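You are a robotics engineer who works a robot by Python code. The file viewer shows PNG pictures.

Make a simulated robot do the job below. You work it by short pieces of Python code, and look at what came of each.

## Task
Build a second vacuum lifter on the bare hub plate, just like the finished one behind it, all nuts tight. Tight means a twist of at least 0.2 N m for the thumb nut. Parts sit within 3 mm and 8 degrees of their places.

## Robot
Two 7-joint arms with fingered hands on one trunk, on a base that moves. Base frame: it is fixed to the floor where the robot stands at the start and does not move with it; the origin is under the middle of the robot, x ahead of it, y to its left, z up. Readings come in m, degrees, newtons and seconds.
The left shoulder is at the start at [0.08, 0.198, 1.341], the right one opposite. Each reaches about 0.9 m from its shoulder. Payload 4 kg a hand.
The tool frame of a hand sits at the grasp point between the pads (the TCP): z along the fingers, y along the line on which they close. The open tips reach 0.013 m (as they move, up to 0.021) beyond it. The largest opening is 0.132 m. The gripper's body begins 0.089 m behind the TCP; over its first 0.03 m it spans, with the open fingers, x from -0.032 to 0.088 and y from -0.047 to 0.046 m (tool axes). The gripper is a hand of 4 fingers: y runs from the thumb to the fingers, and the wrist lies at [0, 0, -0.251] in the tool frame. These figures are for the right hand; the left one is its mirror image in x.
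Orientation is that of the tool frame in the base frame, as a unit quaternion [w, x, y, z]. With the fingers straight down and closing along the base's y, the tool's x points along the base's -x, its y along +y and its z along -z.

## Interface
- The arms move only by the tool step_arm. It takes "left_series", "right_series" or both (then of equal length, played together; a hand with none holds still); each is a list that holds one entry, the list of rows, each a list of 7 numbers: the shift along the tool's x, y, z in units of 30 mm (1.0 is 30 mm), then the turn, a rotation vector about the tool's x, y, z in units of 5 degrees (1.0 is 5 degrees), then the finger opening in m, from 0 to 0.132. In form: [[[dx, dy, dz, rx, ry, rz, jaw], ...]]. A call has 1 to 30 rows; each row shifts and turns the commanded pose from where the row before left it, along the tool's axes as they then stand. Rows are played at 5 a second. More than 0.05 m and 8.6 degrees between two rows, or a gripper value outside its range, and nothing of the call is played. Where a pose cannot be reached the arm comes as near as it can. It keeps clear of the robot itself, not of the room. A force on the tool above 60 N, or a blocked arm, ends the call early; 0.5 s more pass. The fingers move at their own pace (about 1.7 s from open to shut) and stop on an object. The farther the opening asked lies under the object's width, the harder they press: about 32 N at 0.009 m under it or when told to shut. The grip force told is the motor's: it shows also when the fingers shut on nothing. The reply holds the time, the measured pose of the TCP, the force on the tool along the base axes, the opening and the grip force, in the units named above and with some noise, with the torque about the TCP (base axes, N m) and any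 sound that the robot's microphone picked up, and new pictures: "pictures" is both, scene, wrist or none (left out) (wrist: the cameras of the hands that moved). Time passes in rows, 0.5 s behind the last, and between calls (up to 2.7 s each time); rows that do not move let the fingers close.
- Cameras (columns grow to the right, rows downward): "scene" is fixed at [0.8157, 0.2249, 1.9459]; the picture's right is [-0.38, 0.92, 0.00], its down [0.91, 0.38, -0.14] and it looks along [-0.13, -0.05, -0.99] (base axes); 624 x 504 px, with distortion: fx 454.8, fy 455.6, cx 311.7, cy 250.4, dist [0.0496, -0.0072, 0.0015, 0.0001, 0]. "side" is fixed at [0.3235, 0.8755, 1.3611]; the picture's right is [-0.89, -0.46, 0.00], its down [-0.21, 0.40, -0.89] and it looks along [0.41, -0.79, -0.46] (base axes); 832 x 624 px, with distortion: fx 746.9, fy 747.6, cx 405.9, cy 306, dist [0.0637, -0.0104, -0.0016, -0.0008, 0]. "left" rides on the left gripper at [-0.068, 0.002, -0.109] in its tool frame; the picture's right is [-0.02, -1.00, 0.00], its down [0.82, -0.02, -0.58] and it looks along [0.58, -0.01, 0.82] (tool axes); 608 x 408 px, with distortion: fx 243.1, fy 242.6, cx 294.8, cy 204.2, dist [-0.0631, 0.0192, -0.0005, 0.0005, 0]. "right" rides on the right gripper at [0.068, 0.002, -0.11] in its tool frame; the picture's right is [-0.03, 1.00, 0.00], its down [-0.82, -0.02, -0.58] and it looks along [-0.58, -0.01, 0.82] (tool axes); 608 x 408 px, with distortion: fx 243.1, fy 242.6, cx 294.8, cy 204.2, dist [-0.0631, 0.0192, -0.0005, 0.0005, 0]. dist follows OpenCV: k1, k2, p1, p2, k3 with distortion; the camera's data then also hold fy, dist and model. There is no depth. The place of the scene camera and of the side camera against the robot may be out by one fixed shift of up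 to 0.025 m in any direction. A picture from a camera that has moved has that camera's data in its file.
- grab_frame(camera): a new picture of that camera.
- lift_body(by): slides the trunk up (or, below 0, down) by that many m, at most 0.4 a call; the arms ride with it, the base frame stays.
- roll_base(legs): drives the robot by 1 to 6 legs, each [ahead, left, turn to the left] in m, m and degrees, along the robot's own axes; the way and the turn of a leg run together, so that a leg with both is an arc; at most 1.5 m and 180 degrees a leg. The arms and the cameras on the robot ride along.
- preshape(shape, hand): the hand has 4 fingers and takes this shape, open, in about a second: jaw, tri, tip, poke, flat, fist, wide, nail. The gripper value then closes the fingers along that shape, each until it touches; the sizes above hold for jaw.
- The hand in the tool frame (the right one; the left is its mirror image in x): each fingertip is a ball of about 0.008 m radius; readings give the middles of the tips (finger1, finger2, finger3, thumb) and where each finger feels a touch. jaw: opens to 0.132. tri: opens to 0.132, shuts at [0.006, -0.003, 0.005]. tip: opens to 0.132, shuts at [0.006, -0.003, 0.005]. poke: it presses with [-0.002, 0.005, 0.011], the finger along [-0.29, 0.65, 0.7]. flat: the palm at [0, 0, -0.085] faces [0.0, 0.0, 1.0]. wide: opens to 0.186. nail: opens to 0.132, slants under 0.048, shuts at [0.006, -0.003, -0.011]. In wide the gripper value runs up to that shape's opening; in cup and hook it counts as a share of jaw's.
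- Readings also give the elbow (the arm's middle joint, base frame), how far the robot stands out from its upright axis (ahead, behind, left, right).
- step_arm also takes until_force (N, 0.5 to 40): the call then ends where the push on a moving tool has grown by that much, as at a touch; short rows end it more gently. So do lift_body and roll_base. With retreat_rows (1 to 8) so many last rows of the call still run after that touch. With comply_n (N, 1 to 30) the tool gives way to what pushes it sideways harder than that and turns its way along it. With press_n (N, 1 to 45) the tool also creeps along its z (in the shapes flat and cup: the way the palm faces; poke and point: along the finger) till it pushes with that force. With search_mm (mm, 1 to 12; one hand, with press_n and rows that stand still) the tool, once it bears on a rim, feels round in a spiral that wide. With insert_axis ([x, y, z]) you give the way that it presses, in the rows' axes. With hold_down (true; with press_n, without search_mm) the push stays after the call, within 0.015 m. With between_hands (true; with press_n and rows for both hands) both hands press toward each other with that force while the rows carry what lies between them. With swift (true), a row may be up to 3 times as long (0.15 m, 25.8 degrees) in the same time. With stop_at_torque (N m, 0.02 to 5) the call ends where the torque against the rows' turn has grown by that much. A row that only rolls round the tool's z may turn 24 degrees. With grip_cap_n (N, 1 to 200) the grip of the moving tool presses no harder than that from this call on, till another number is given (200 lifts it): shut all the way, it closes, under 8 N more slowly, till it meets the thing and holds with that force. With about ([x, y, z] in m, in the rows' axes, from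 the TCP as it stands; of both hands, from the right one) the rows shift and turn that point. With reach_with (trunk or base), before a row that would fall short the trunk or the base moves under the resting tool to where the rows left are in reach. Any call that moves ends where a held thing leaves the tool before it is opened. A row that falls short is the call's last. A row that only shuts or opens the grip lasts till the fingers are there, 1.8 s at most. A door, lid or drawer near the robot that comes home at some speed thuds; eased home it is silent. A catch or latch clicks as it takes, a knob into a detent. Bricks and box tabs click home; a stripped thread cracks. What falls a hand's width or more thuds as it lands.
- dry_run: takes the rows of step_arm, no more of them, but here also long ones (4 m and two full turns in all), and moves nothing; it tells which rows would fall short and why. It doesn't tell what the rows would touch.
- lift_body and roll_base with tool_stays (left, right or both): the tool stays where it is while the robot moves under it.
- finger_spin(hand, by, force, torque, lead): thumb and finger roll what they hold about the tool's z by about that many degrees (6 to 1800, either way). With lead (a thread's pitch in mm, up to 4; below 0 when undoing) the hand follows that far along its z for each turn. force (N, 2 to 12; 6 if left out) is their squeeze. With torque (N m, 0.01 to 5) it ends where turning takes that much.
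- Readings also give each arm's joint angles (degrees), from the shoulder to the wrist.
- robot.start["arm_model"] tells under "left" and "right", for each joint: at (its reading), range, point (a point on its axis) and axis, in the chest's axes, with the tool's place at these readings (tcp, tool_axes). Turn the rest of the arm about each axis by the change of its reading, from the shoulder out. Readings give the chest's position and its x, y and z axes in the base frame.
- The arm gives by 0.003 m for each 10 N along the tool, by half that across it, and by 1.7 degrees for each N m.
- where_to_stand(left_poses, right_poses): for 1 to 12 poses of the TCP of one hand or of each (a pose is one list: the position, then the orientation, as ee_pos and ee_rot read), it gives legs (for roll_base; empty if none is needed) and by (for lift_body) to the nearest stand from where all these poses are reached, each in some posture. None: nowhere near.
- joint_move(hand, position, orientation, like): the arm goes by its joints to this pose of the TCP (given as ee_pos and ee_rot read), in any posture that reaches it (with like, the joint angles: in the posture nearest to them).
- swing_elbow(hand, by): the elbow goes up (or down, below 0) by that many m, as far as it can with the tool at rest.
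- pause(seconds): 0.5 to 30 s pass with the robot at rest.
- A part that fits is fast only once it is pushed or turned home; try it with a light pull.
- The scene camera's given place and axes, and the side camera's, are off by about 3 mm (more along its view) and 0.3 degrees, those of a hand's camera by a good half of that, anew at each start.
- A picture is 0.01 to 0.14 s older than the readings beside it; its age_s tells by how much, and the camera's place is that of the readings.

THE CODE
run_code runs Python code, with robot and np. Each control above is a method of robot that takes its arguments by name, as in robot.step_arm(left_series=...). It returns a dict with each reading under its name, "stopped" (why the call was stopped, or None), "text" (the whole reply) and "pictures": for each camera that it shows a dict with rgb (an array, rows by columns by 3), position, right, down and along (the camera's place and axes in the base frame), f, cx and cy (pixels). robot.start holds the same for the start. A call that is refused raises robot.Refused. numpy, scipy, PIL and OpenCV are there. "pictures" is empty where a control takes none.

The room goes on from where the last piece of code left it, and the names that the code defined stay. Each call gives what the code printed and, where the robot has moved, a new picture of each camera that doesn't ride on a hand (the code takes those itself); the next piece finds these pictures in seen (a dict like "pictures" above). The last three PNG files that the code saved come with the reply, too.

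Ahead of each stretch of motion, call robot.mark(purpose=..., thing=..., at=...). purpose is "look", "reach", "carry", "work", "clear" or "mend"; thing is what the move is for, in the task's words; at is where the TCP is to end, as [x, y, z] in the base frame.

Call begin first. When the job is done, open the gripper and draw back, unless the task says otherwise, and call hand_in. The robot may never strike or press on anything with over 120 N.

Request:
begin()

```text
The code runs in /workdir/runs/start0.
t: 0.0
left_ee_pos: [0.3457, 0.1788, 0.9863]
left_ee_rot: [0.0, 0.0, 1.0, 0.0]
left_ft_force: [-0.9, 0.3, 0.0]
left_ft_torque: [0.01, 0.02, 0.0]
left_opening: 0.1317
left_grasp_force: 0.1
left_shape: jaw
left_fingertips: [[-0.0176, 0.074, 0.0042], [0.0181, 0.0741, 0.005], [0.0184, -0.0742, 0.0049], [-0.0173, -0.0739, 0.0056]]
left_joint angles: [-4.2, -62.0, 95.1, 82.2, 65.7, -154.6, 159.8]
left_elbow: [0.0555, 0.2018, 1.1436]
right_ee_pos: [0.3657, -0.1297, 0.9874]
right_ee_rot: [0.0, 0.0, 1.0, 0.002]
right_ft_force: [-0.5, 0.3, 0.1]
right_ft_torque: [-0.01, -0.02, 0.01]
right_opening: 0.1317
right_grasp_force: 0.1
right_shape: jaw
right_fingertips: [[0.0175, 0.0736, 0.005], [-0.0183, 0.074, 0.0054], [-0.018, -0.0742, 0.005], [0.0182, -0.0741, 0.0047]]
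right_joint angles: [-13.4, -50.2, 90.3, 77.8, 106.4, 163.2, 29.8]
right_elbow: [0.0856, -0.1964, 1.1279]
trunk travel left (down, up): [-0.75, 0.09]
robot x, y, heading: [0.0006, 0.0008, 0.1]
stands out: [0.44, 0.275, 0.275, 0.292]
chest position: [-0.0003, 0.0004, 1.3406]
chest axes: [[1.0, 0.0, -0.0008], [0.0, 1.0, -0.0001], [0.0008, 0.0001, 1.0]]
at 0 s; pictures: scene, side
```

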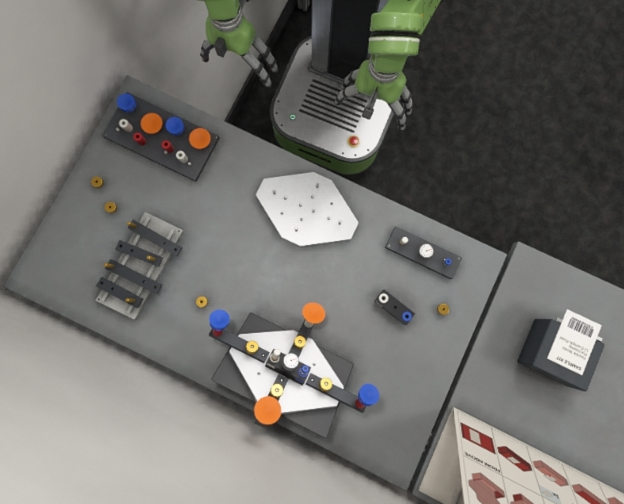

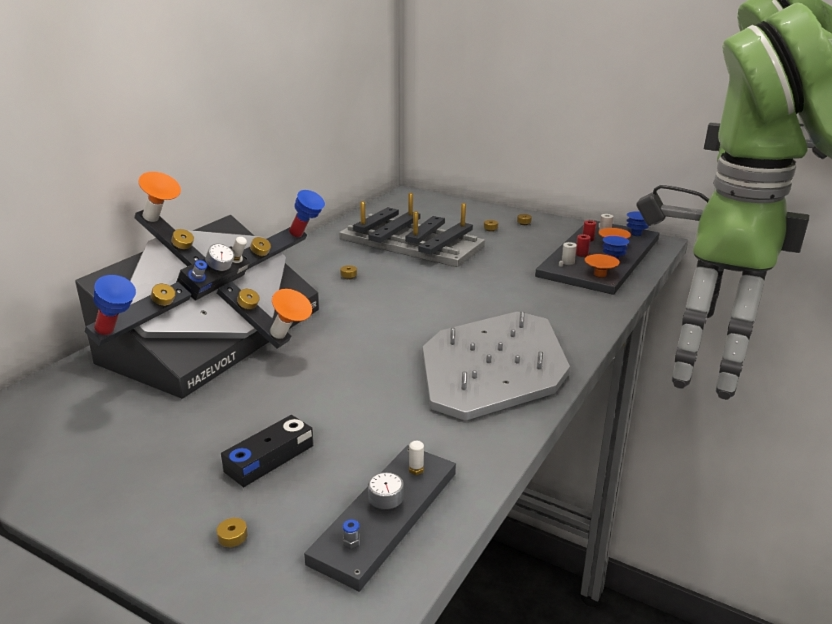

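```python
import numpy as np, cv2, json
from PIL import Image
print(robot.start.keys())
for k,v in robot.start.items():
    if k not in('pictures',): print(k, str(v)[:1500])
for k,v in robot.start['pictures'].items():
    print(k,{a:(b if a!='rgb' else b.shape) for a,b in v.items()})
def crop(img,x0,y0,x1,y1,s,name):
    im=Image.fromarray(img[y0:y1,x0:x1]).resize(((x1-x0)*s,(y1-y0)*s),Image.BICUBIC); im.save(name)
S0=robot.start['pictures']
crop(S0['scene']['rgb'],190,280,400,450,6,'a.png')
crop(S0['side']['rgb'],60,150,340,410,5,'b.png')
crop(S0['scene']['rgb'],70,70,250,330,5,'c.png')
```

```text
dict_keys(['stopped', 'text', 't', 'left_ee_pos', 'left_ee_rot', 'left_ft_force', 'left_ft_torque', 'left_opening', 'left_grasp_force', 'left_shape', 'left_fingertips', 'left_joint angles', 'left_elbow', 'right_ee_pos', 'right_ee_rot', 'right_ft_force', 'right_ft_torque', 'right_opening', 'right_grasp_force', 'right_shape', 'right_fingertips', 'right_joint angles', 'right_elbow', 'trunk travel left (down, up)', 'robot x, y, heading', 'stands out', 'chest position', 'chest axes', 'pictures', 'arm_model'])
stopped None
text t: 0.0
left_ee_pos: [0.3457, 0.1788, 0.9863]
left_ee_rot: [0.0, 0.0, 1.0, 0.0]
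left_ft_force: [-0.9, 0.3, 0.0]
left_ft_torque: [0.01, 0.02, 0.0]
left_opening: 0.1317
left_grasp_force: 0.1
left_shape: jaw
left_fingertips: [[-0.0176, 0.074, 0.0042], [0.0181, 0.0741, 0.005], [0.0184, -0.0742, 0.0049], [-0.0173, -0.0739, 0.0056]]
left_joint angles: [-4.2, -62.0, 95.1, 82.2, 65.7, -154.6, 159.8]
left_elbow: [0.0555, 0.2018, 1.1436]
right_ee_pos: [0.3657, -0.1297, 0.9874]
right_ee_rot: [0.0, 0.0, 1.0, 0.002]
right_ft_force: [-0.5, 0.3, 0.1]
right_ft_torque: [-0.01, -0.02, 0.01]
right_opening: 0.1317
right_grasp_force: 0.1
right_shape: jaw
right_fingertips: [[0.0175, 0.0736, 0.005], [-0.0183, 0.074, 0.0054], [-0.018, -0.0742, 0.005], [0.0182, -0.0741, 0.0047]]
right_joint angles: [-13.4, -50.2, 90.3, 77.8, 106.4, 163.2, 29.8]
right_elbow: [0.0856, -0.1964, 1.1279]
trunk travel left (down, up): [-0.75, 0.09]
robot x, y, heading: [0.0006, 0.0008, 0.1]
stands out: [0.44, 0.275, 0.275, 0.292]
chest position: [-0.0003, 0.0004, 1.3406]
chest axes: [[1.0, 0.0, -0.0008], [0.0, 1.0, -0.0001], [0.0008, 0.0001, 1.0]]
t 0.0
left_ee_pos [0.3457, 0.1788, 0.9863]
left_ee_rot [0.0, 0.0, 1.0, 0.0]
left_ft_force [-0.9, 0.3, 0.0]
left_ft_torque [0.01, 0.02, 0.0]
left_opening 0.1317
left_grasp_force 0.1
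left_shape jaw
left_fingertips [[-0.0176, 0.074, 0.0042], [0.0181, 0.0741, 0.005], [0.0184, -0.0742, 0.0049], [-0.0173, -0.0739, 0.0056]]
left_joint angles [-4.2, -62.0, 95.1, 82.2, 65.7, -154.6, 159.8]
left_elbow [0.0555, 0.2018, 1.1436]
right_ee_pos [0.3657, -0.1297, 0.9874]
right_ee_rot [0.0, 0.0, 1.0, 0.002]
right_ft_force [-0.5, 0.3, 0.1]
right_ft_torque [-0.01, -0.02, 0.01]
right_opening 0.1317
right_grasp_force 0.1
right_shape jaw
right_fingertips [[0.0175, 0.0736, 0.005], [-0.0183, 0.074, 0.0054], [-0.018, -0.0742, 0.005], [0.0182, -0.0741, 0.0047]]
right_joint angles [-13.4, -50.2, 90.3, 77.8, 106.4, 163.2, 29.8]
right_elbow [0.0856, -0.1964, 1.1279]
trunk travel left (down, up) [-0.75, 0.09]
robot x, y, heading [0.0006, 0.0008, 0.1]
stands out [0.44, 0.275, 0.275, 0.292]
chest position [-0.0003, 0.0004, 1.3406]
chest axes [[1.0, 0.0, -0.0008], [0.0, 1.0, -0.0001], [0.0008, 0.0001, 1.0]]
arm_model {'left': {'at': [-4.16, -61.99, 95.11, 82.21, 65.67, -154.57, 159.82], 'range': [[-107.0, 107.0], [-66.0, 124.0], [-26.0, 95.0], [2.0, 147.0], [-164.0, 164.0], [-164.0, 164.0], [-172.0, 172.0]], 'point': [[0.0789, 0.1974, 0.1003], [0.079, 0.1974, 0.0002], [-0.0689, 0.2082, -0.0788], [0.0528, 0.1994, -0.1996], [0.1562, 0.1918, -0.1904], [0.3432, 0.1782, -0.1014], [0.3433, 0.1783, -0.1714]], 'axis': [[-0.0008, -0.0001, 1.0], [-0.0726, -0.9974, -0.0001], [-0.0726, -0.9974, -0.0001], [-0.0726, -0.9974, -0.0001], [-0.9011, 0.0656, -0.4285], [-0.8139, -0.2986, 0.4985], [-0.0018, -0.0008, 1.0]], 'slides': [False, False, False, False, False, False, False], 'tcp': [0.3436, 0.1784, -0.3528], 'tool_axes': [[-1.0, 0.0007, -0.0018], [0.0007, 1.0, 0.0008], [0.0018, 0.0008, -1.0]]}, 'right': {'at': [-13.39, -50.17, 90.28, 77.78, 106.44, 163.21, 29.83], 'range': [[-107.0, 107.0], [-66.0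, 124.0], [-26.0, 95.0], [2.0, 147.0], [-164.0, 164.0], [-164.0, 164.0], [-172.0, 172.0]], 'point': [[0.0789, -0.1976, 0.1002], [0.079, -0.1976, 0.0002], [-0.0464, -0.2275, -0.1075], [0.0857, -0.196, -0.2126], [0.186, -0.1722, -0.1987], [0.3644, -0.1297, -0.1015], [0.3644, -0.1297, -0.1715]], 'axis': [[0.0008, 0.0001, -1.0], [0.2316, -0.9728, 0.0001], [0.2316, -0.9728, 0.0001], [0.2316, -0.9728, 0.0001], [0.8595, 0.2047, 0.4684], [0.7516, 0.4308, -0.4996], [0.0008, 0.0, -1.0]], 'slides': [False, False, False, False, False, False, False], 'tcp': [0.3646, -0.1297, -0.3529], 'tool_axes': [[-1.0, -0.0001, -0.0008]
scene {'position': array([0.8157, 0.2249, 1.9459]), 'right': array([-0.3837,  0.9235,  0.    ]), 'down': array([ 0.9145,  0.3799, -0.1392]), 'along': array([-0.1286, -0.0534, -0.9903]), 'f': 454.8, 'cx': 311.7, 'cy': 250.4, 'fy': 455.6, 'dist': array([ 0.0496, -0.0072,  0.0015,  0.0001,  0.    ]), 'model': 'radial', 'age_s': 0.105, 'rgb': (504, 624, 3)}
right {'position': array([ 0.298 , -0.1286,  1.0958]), 'right': array([ 0.0248,  0.9997, -0.0012]), 'down': array([ 0.8163, -0.0195,  0.5773]), 'along': array([ 0.5771, -0.0152, -0.8166]), 'f': 243.1, 'cx': 294.8, 'cy': 204.2, 'fy': 242.6, 'dist': array([-0.0631,  0.0192, -0.0005,  0.0005,  0.    ]), 'model': 'radial', 'age_s': 0.128, 'rgb': (408, 608, 3)}
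left {'position': array([0.4132, 0.1805, 1.0955]), 'right': array([ 0.0255, -0.9997,  0.0015]), 'down': array([-0.8151, -0.0199,  0.579 ]), 'along': array([-0.5789, -0.0159, -0.8153]), 'f': 243.1, 'cx': 294.8, 'cy': 204.2, 'fy': 242.6, 'dist': array([-0.0631,  0.0192, -0.0005,  0.0005,  0.    ]), 'model': 'radial', 'age_s': 0.109, 'rgb': (408, 608, 3)}
side {'position': array([0.3235, 0.8755, 1.3611]), 'right': array([-0.8877, -0.4605,  0.    ]), 'down': array([-0.2096,  0.404 , -0.8904]), 'along': array([ 0.41  , -0.7904, -0.4551]), 'f': 746.9, 'cx': 405.9, 'cy': 306.0, 'fy': 747.6, 'dist': array([ 0.0637, -0.0104, -0.0016, -0.0008,  0.    ]), 'model': 'radial', 'age_s': 0.127, 'rgb': (624, 832, 3)}
at 0 s; pictures: a.png, b.png, c.png
```

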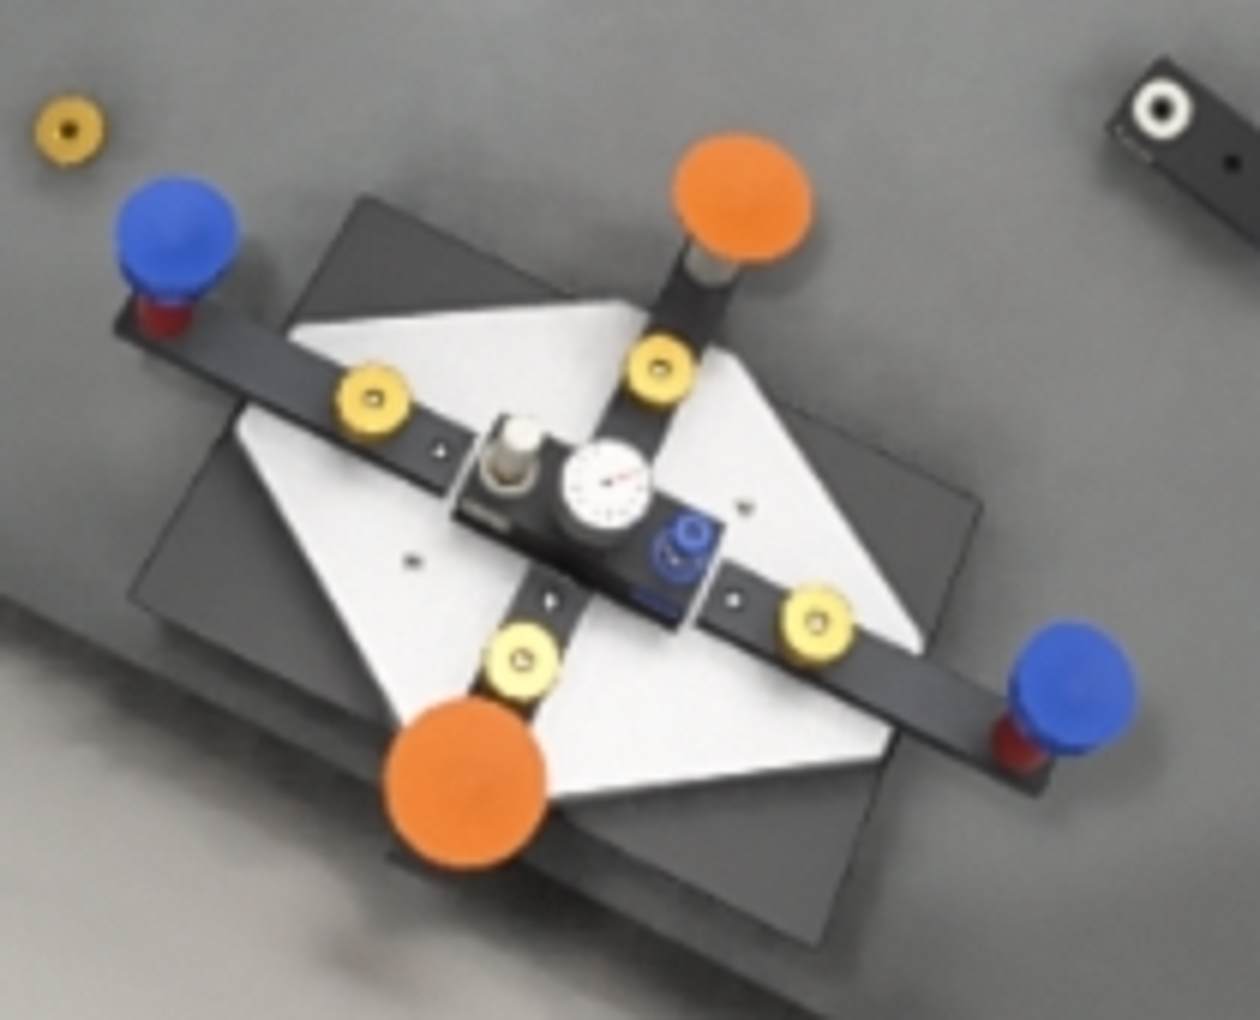

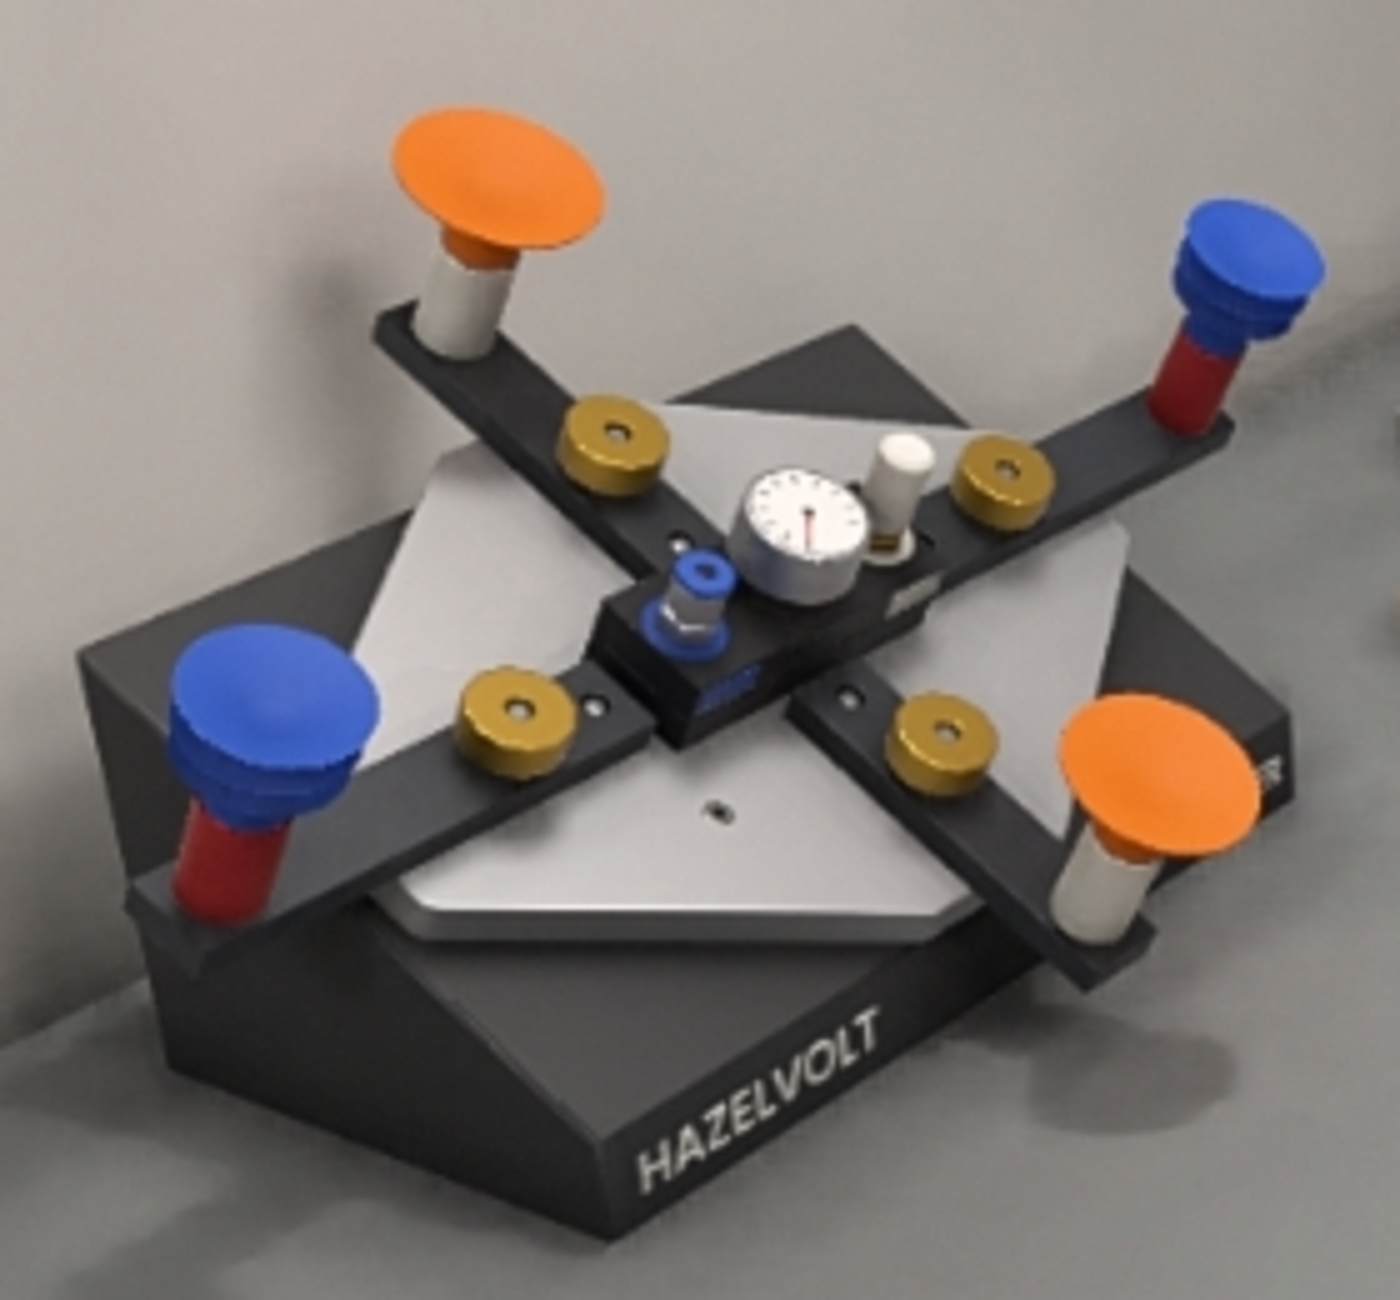

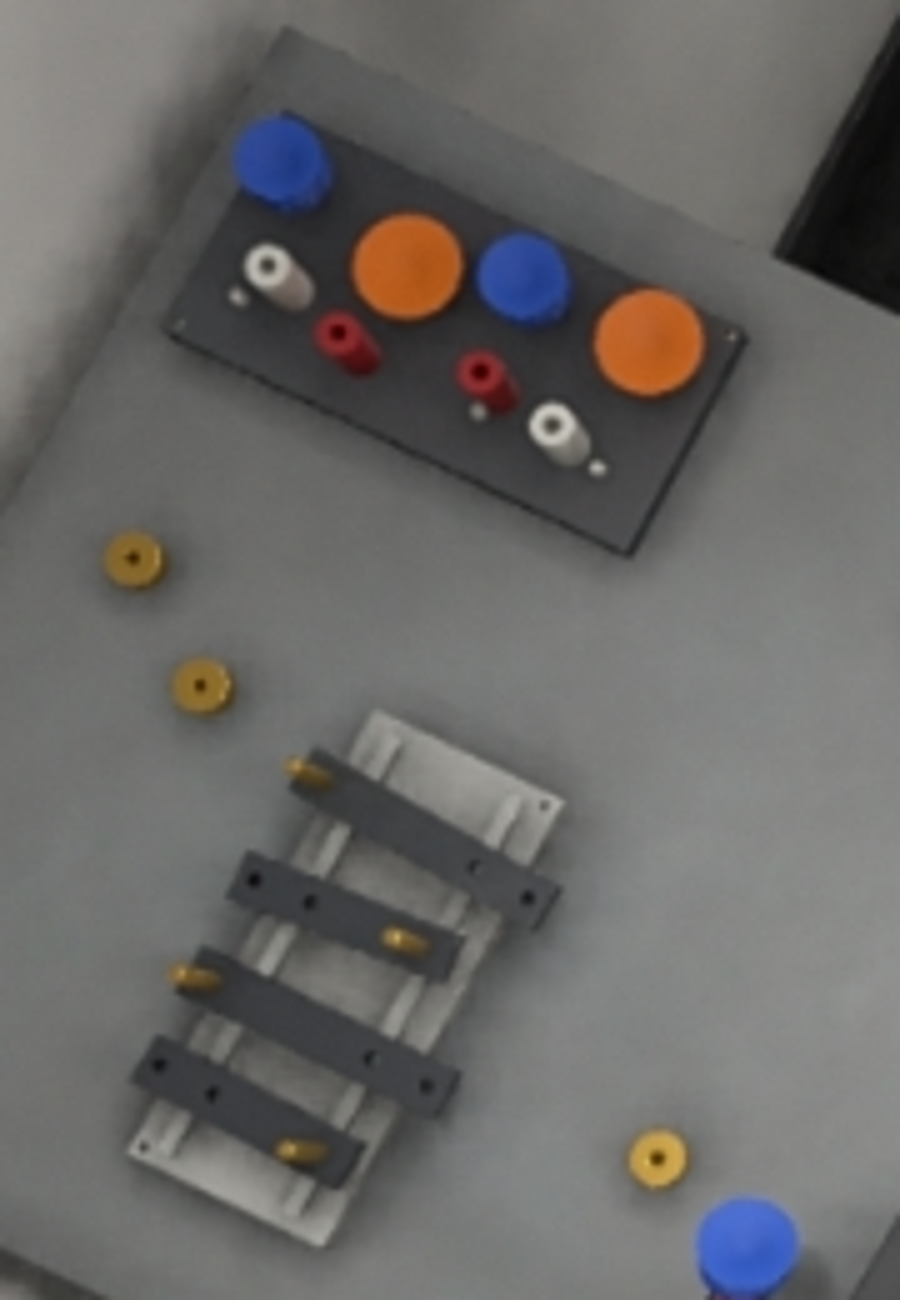

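```python
crop(S0['side']['rgb'],330,170,680,310,4,'a.png')
crop(S0['side']['rgb'],400,295,590,430,7,'b.png')
crop(S0['side']['rgb'],200,400,480,600,5,'c.png')
```

```text
at 0 s; pictures: a.png, b.png, c.png
```

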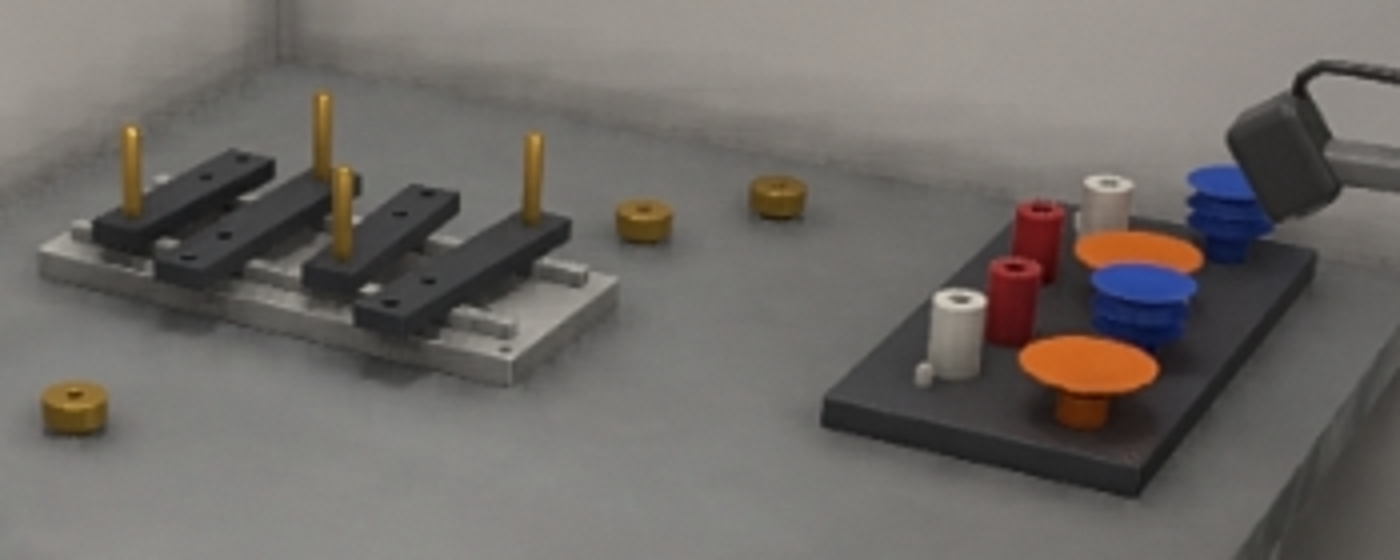

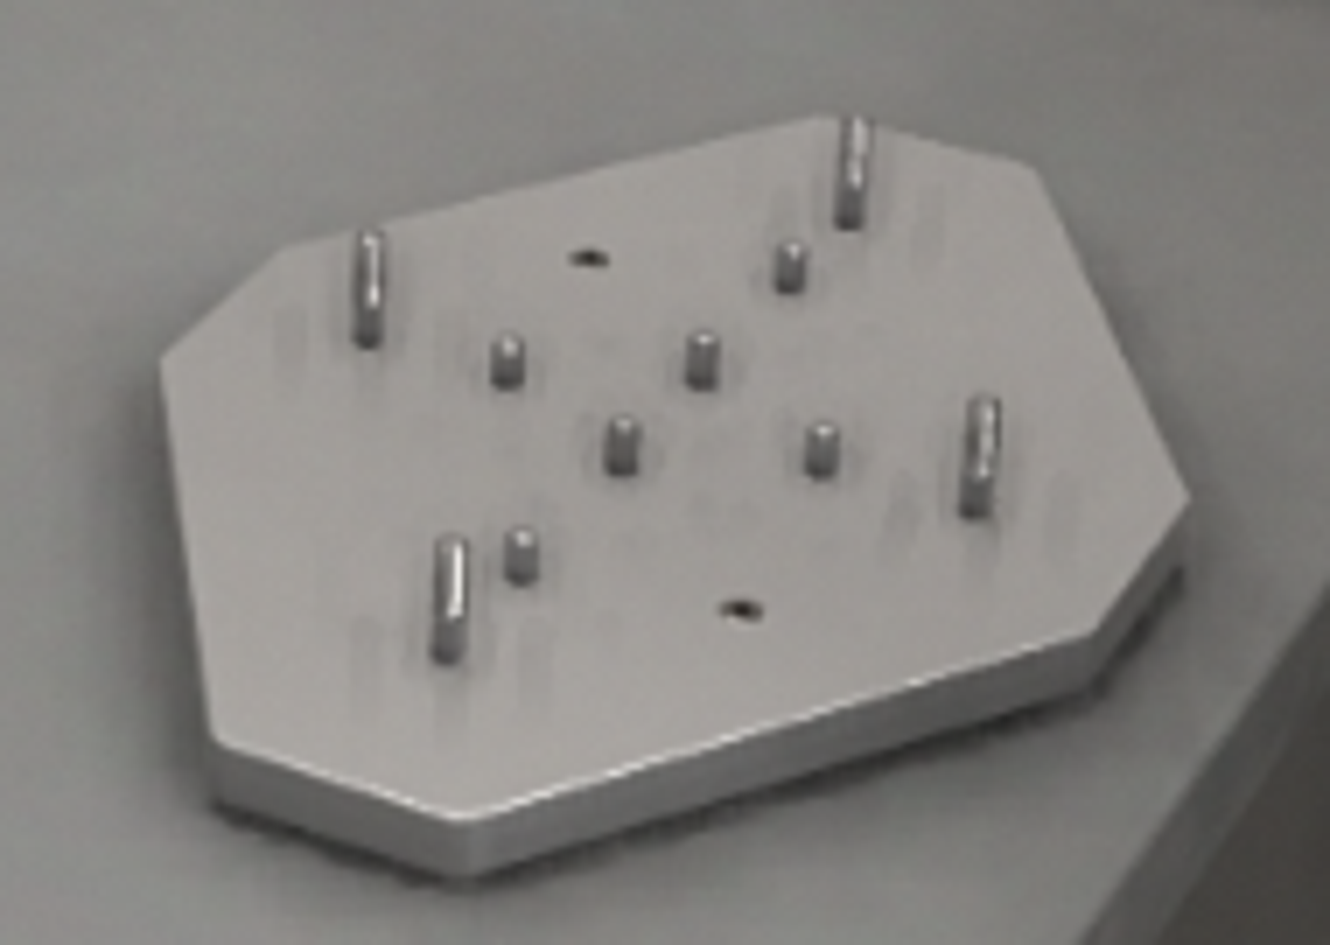

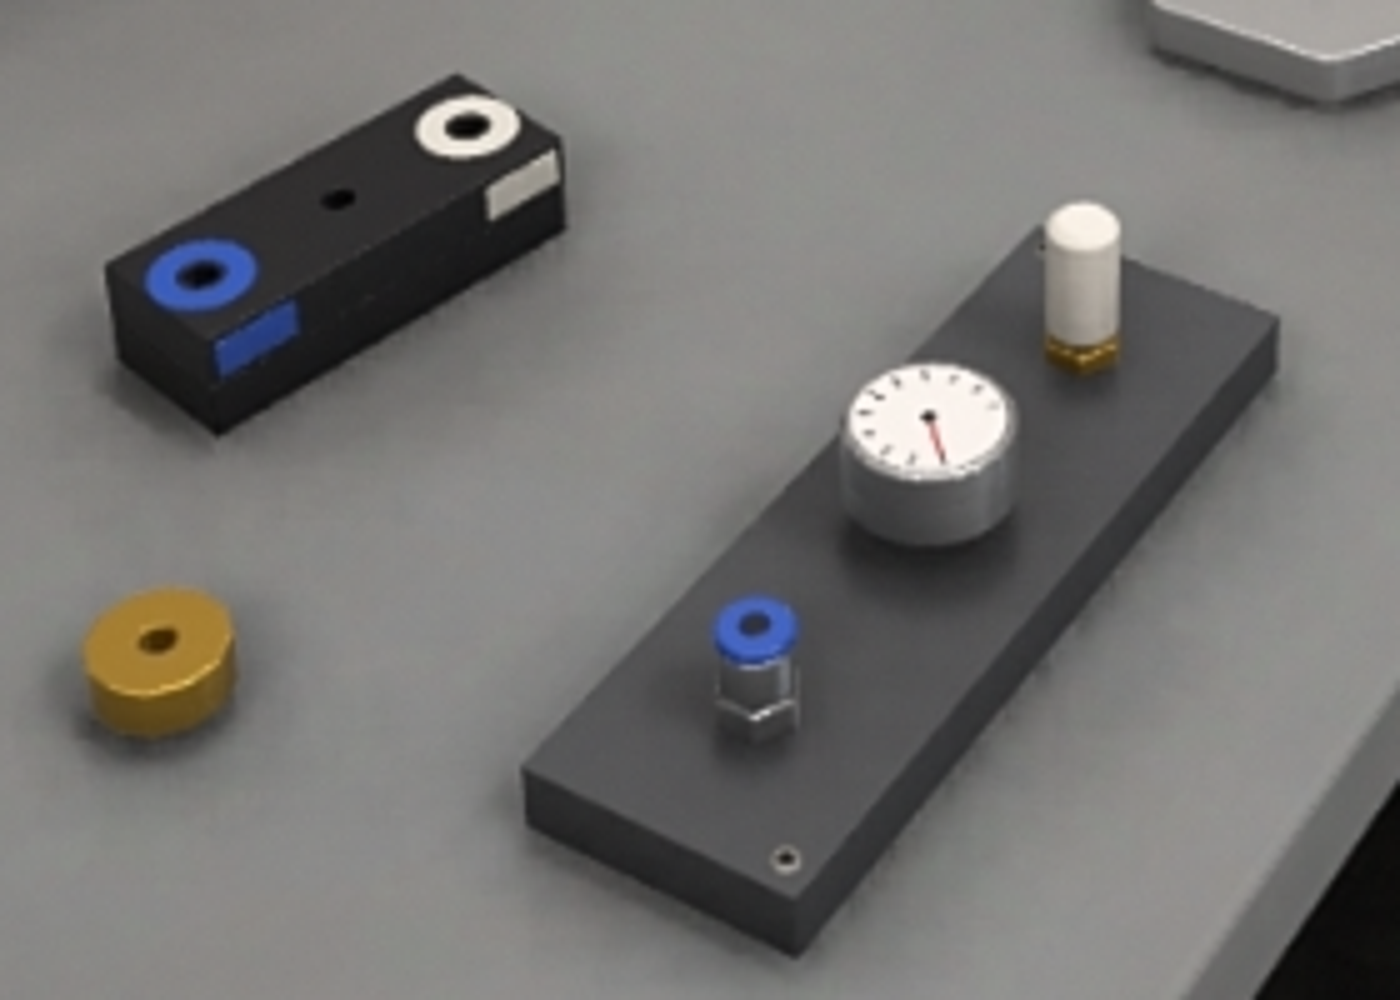

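```python
crop(S0['scene']['rgb'],245,160,375,260,9,'a.png')
crop(S0['scene']['rgb'],365,215,475,335,9,'b.png')
im=np.vstack([S0['left']['rgb'],S0['right']['rgb']]); Image.fromarray(im).resize((1216,1632),Image.BICUBIC).save('c.png')
```

```text
at 0 s; pictures: a.png, b.png, c.png
```

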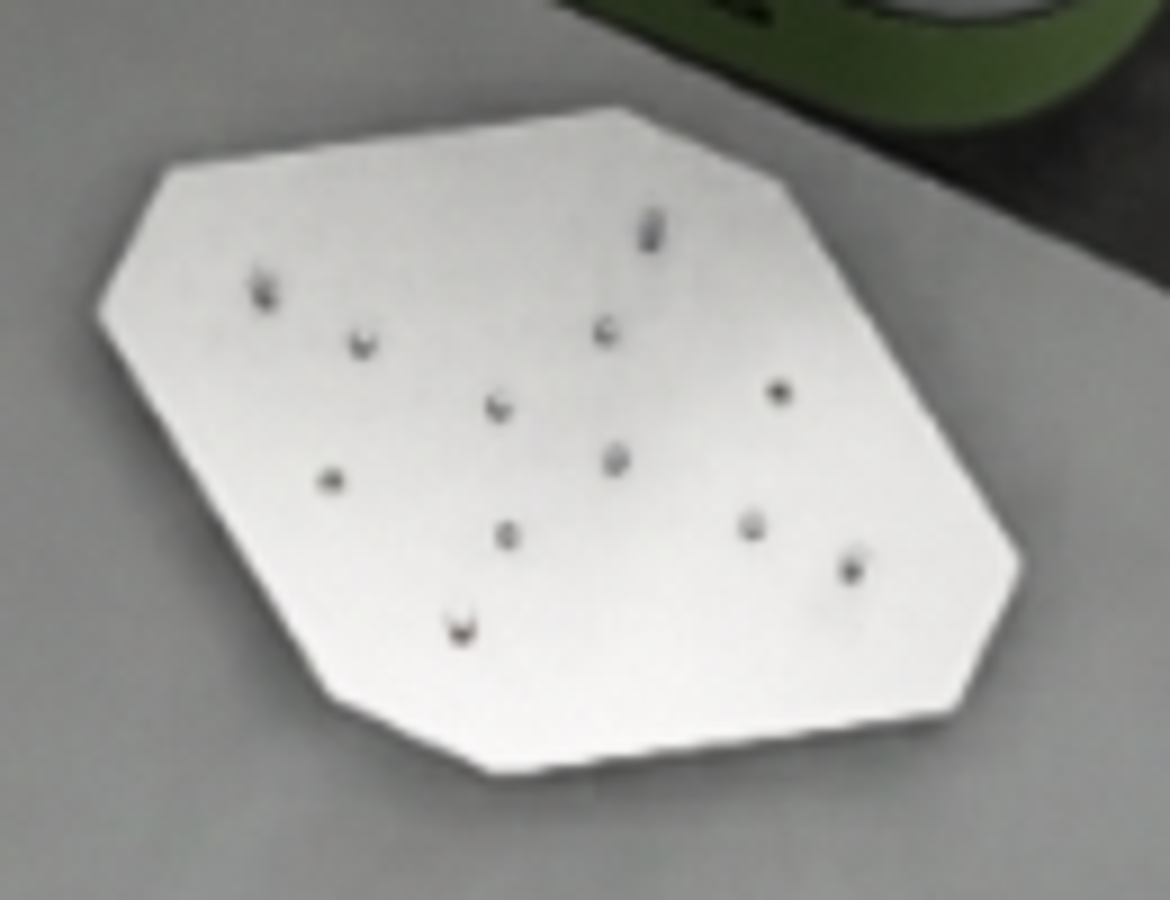

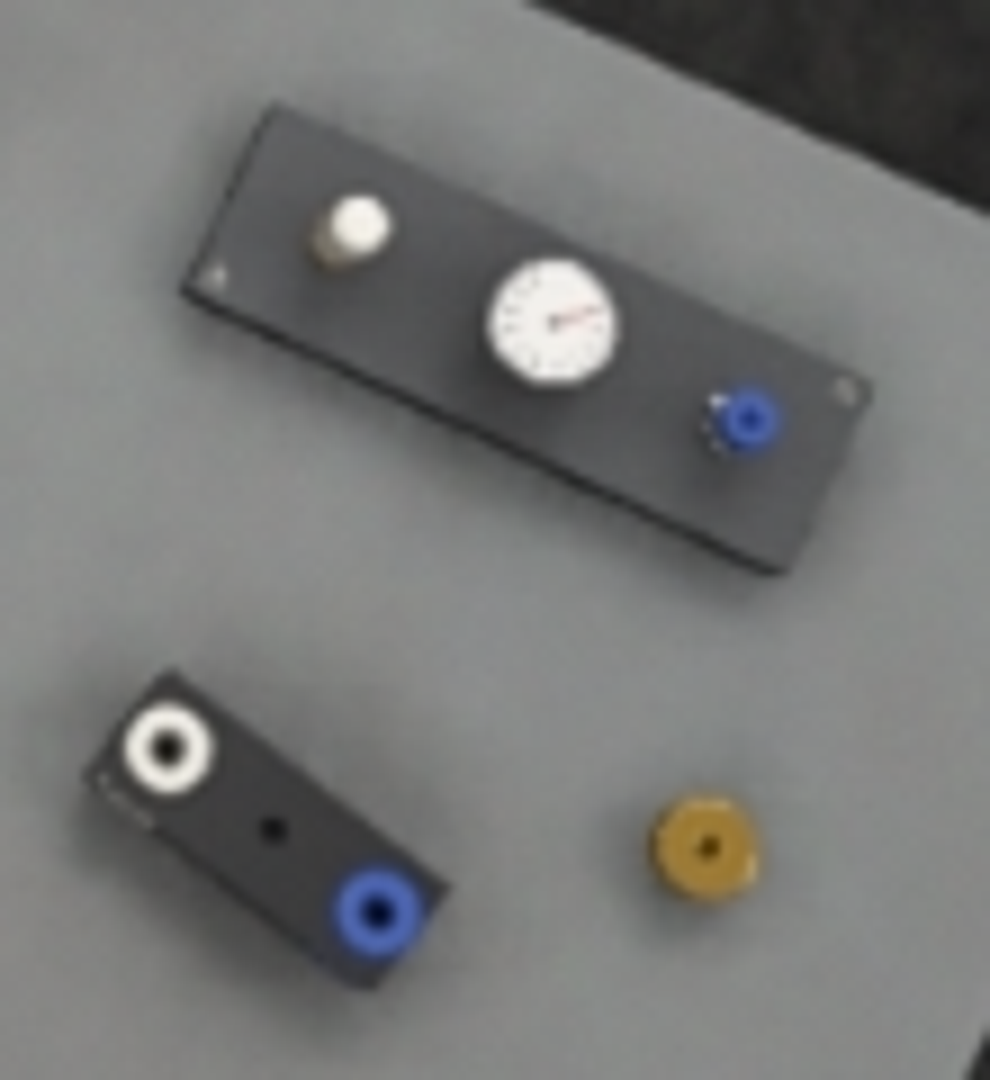

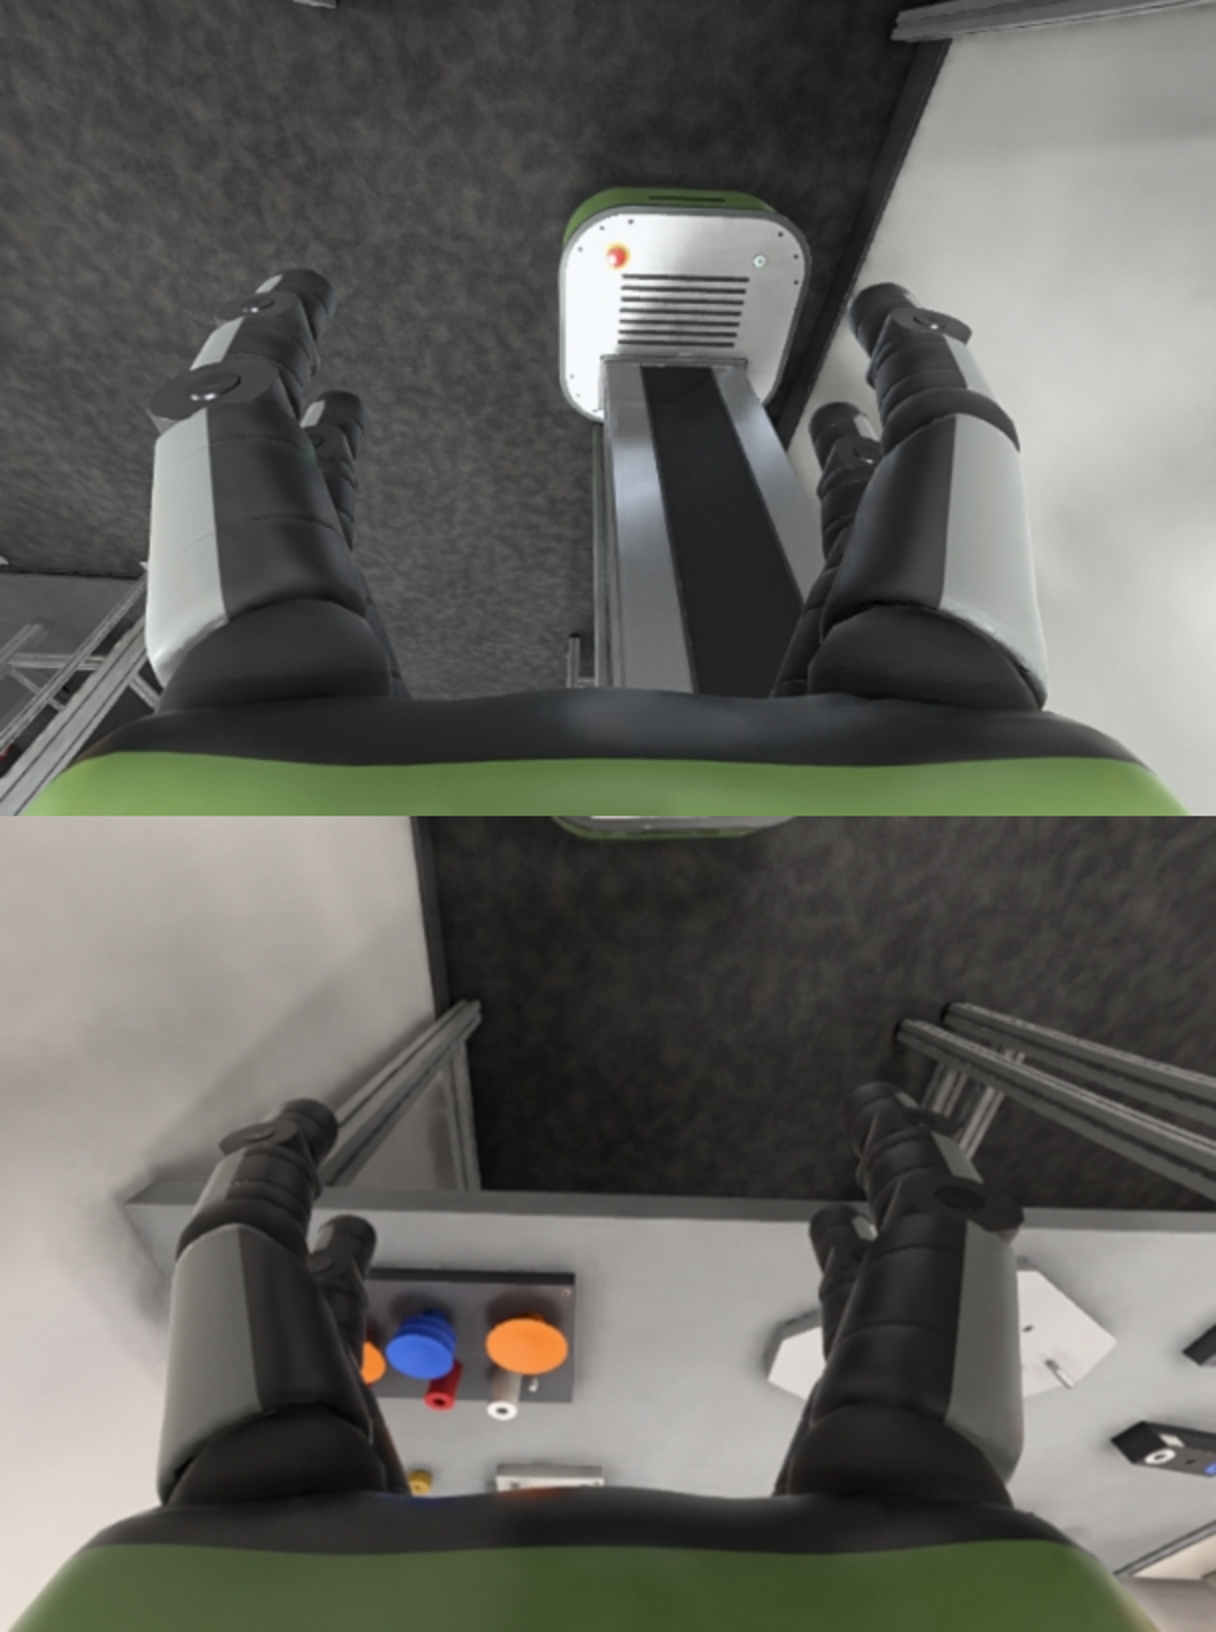

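```python
from scipy.spatial.transform import Rotation as Rot
from scipy.optimize import least_squares
def camR(c):
    R=np.array([c['right'],c['down'],c['along']],float)
    U,_,Vt=np.linalg.svd(R); return U@Vt
def Kof(c): return np.array([[c['f'],0,c['cx']],[0,c['fy'],c['cy']],[0,0,1.]])
def proj(c,P):
    P=np.atleast_2d(np.array(P,float)); q=(P-c['position'])@camR(c).T
    uv,_=cv2.projectPoints(q.reshape(-1,1,3),np.zeros(3),np.zeros(3),Kof(c),np.array(c['dist'],float))
    return uv.reshape(-1,2)
def ray(c,uv):
    p=cv2.undistortPointsIter(np.array(uv,float).reshape(-1,1,2),Kof(c),np.array(c['dist'],float),None,None,(3,100,1e-10)).reshape(-1,2)
    d=np.c_[p,np.ones(len(p))]@camR(c); return d/np.linalg.norm(d,axis=1)[:,None]
def onz(c,uv,z):
    d=ray(c,uv); t=(z-c['position'][2])/d[:,2]; r=c['position']+d*t[:,None]
    return r[0] if len(r)==1 else r
def tri(obs):
    A=np.zeros((3,3));b=np.zeros(3)
    for c,uv in obs:
        d=ray(c,uv)[0]; M=np.eye(3)-np.outer(d,d); A+=M; b+=M@c['position']
    P=np.linalg.solve(A,b)
    return P,[np.round(proj(c,P)[0]-np.array(uv),1) for c,uv in obs]
def avg(cam,n=8):
    fs=[robot.grab_frame(camera=cam) for _ in range(n)]
    c=dict(fs[-1]['pictures'][cam])
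    c['rgbf']=np.mean([f['pictures'][cam]['rgb'].astype(np.float32) for f in fs],0)
    c['rgb']=np.clip(c['rgbf']+.5,0,255).astype(np.uint8)
    c['position']=np.mean([f['pictures'][cam]['position'] for f in fs],0)
    for k in('right','down','along'): c[k]=np.mean([f['pictures'][cam][k] for f in fs],0)
    return c
r=robot.grab_frame(camera='scene'); print(r.keys(), r['text'])
```

```text
dict_keys(['stopped', 'text', 'taken', 'pictures']) taken
at 0 s; pictures: none, as the robot has not moved
```

```python
SC=avg('scene',16); SD=avg('side',16); RC0=avg('right',8)
def view(c,x0,y0,x1,y1,s,name,pts=None,gamma=1.0,grid=10):
    img=c['rgbf'] if 'rgbf' in c else c['rgb'].astype(np.float32)
    x0=max(0,int(x0));y0=max(0,int(y0));x1=min(img.shape[1],int(x1));y1=min(img.shape[0],int(y1))
    im=cv2.resize(img[y0:y1,x0:x1],None,fx=s,fy=s,interpolation=cv2.INTER_CUBIC)
    im=(255*(np.clip(im,0,255)/255)**gamma).astype(np.uint8).copy()
    if grid:
        for x in range((x0+grid-1)//grid*grid,x1,grid):
            X=int((x-x0+.5)*s); cv2.line(im,(X,0),(X,8),(0,255,0),1); 
            if (x//grid)%2==0 or s*grid>60: cv2.putText(im,str(x),(X-12,20),0,.4,(0,255,0),1)
        for y in range((y0+grid-1)//grid*grid,y1,grid):
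            Y=int((y-y0+.5)*s); cv2.line(im,(0,Y),(8,Y),(0,255,0),1); 
            if (y//grid)%2==0 or s*grid>60: cv2.putText(im,str(y),(10,Y+4),0,.4,(0,255,0),1)
    if pts is not None:
        for p in pts:
            if np.all(np.abs(p)<5000):
                X=int(round((p[0]-x0+.5)*s-.5));Y=int(round((p[1]-y0+.5)*s-.5)); cv2.circle(im,(X,Y),2,(255,0,255),-1)
    if name: Image.fromarray(im).save(name)
    return im
def cp(x0,y0,s,X,Y): return np.array([x0+(X+.5)/s-.5,y0+(Y+.5)/s-.5])
view(SC,90,200,200,325,10,'a.png',gamma=.7)
view(SD,335,185,495,270,9,'b.png',gamma=.7)
view(SD,525,200,670,300,10,'c.png',gamma=.7)
```

```text
at 0 s; pictures: a.png, b.png, c.png
```

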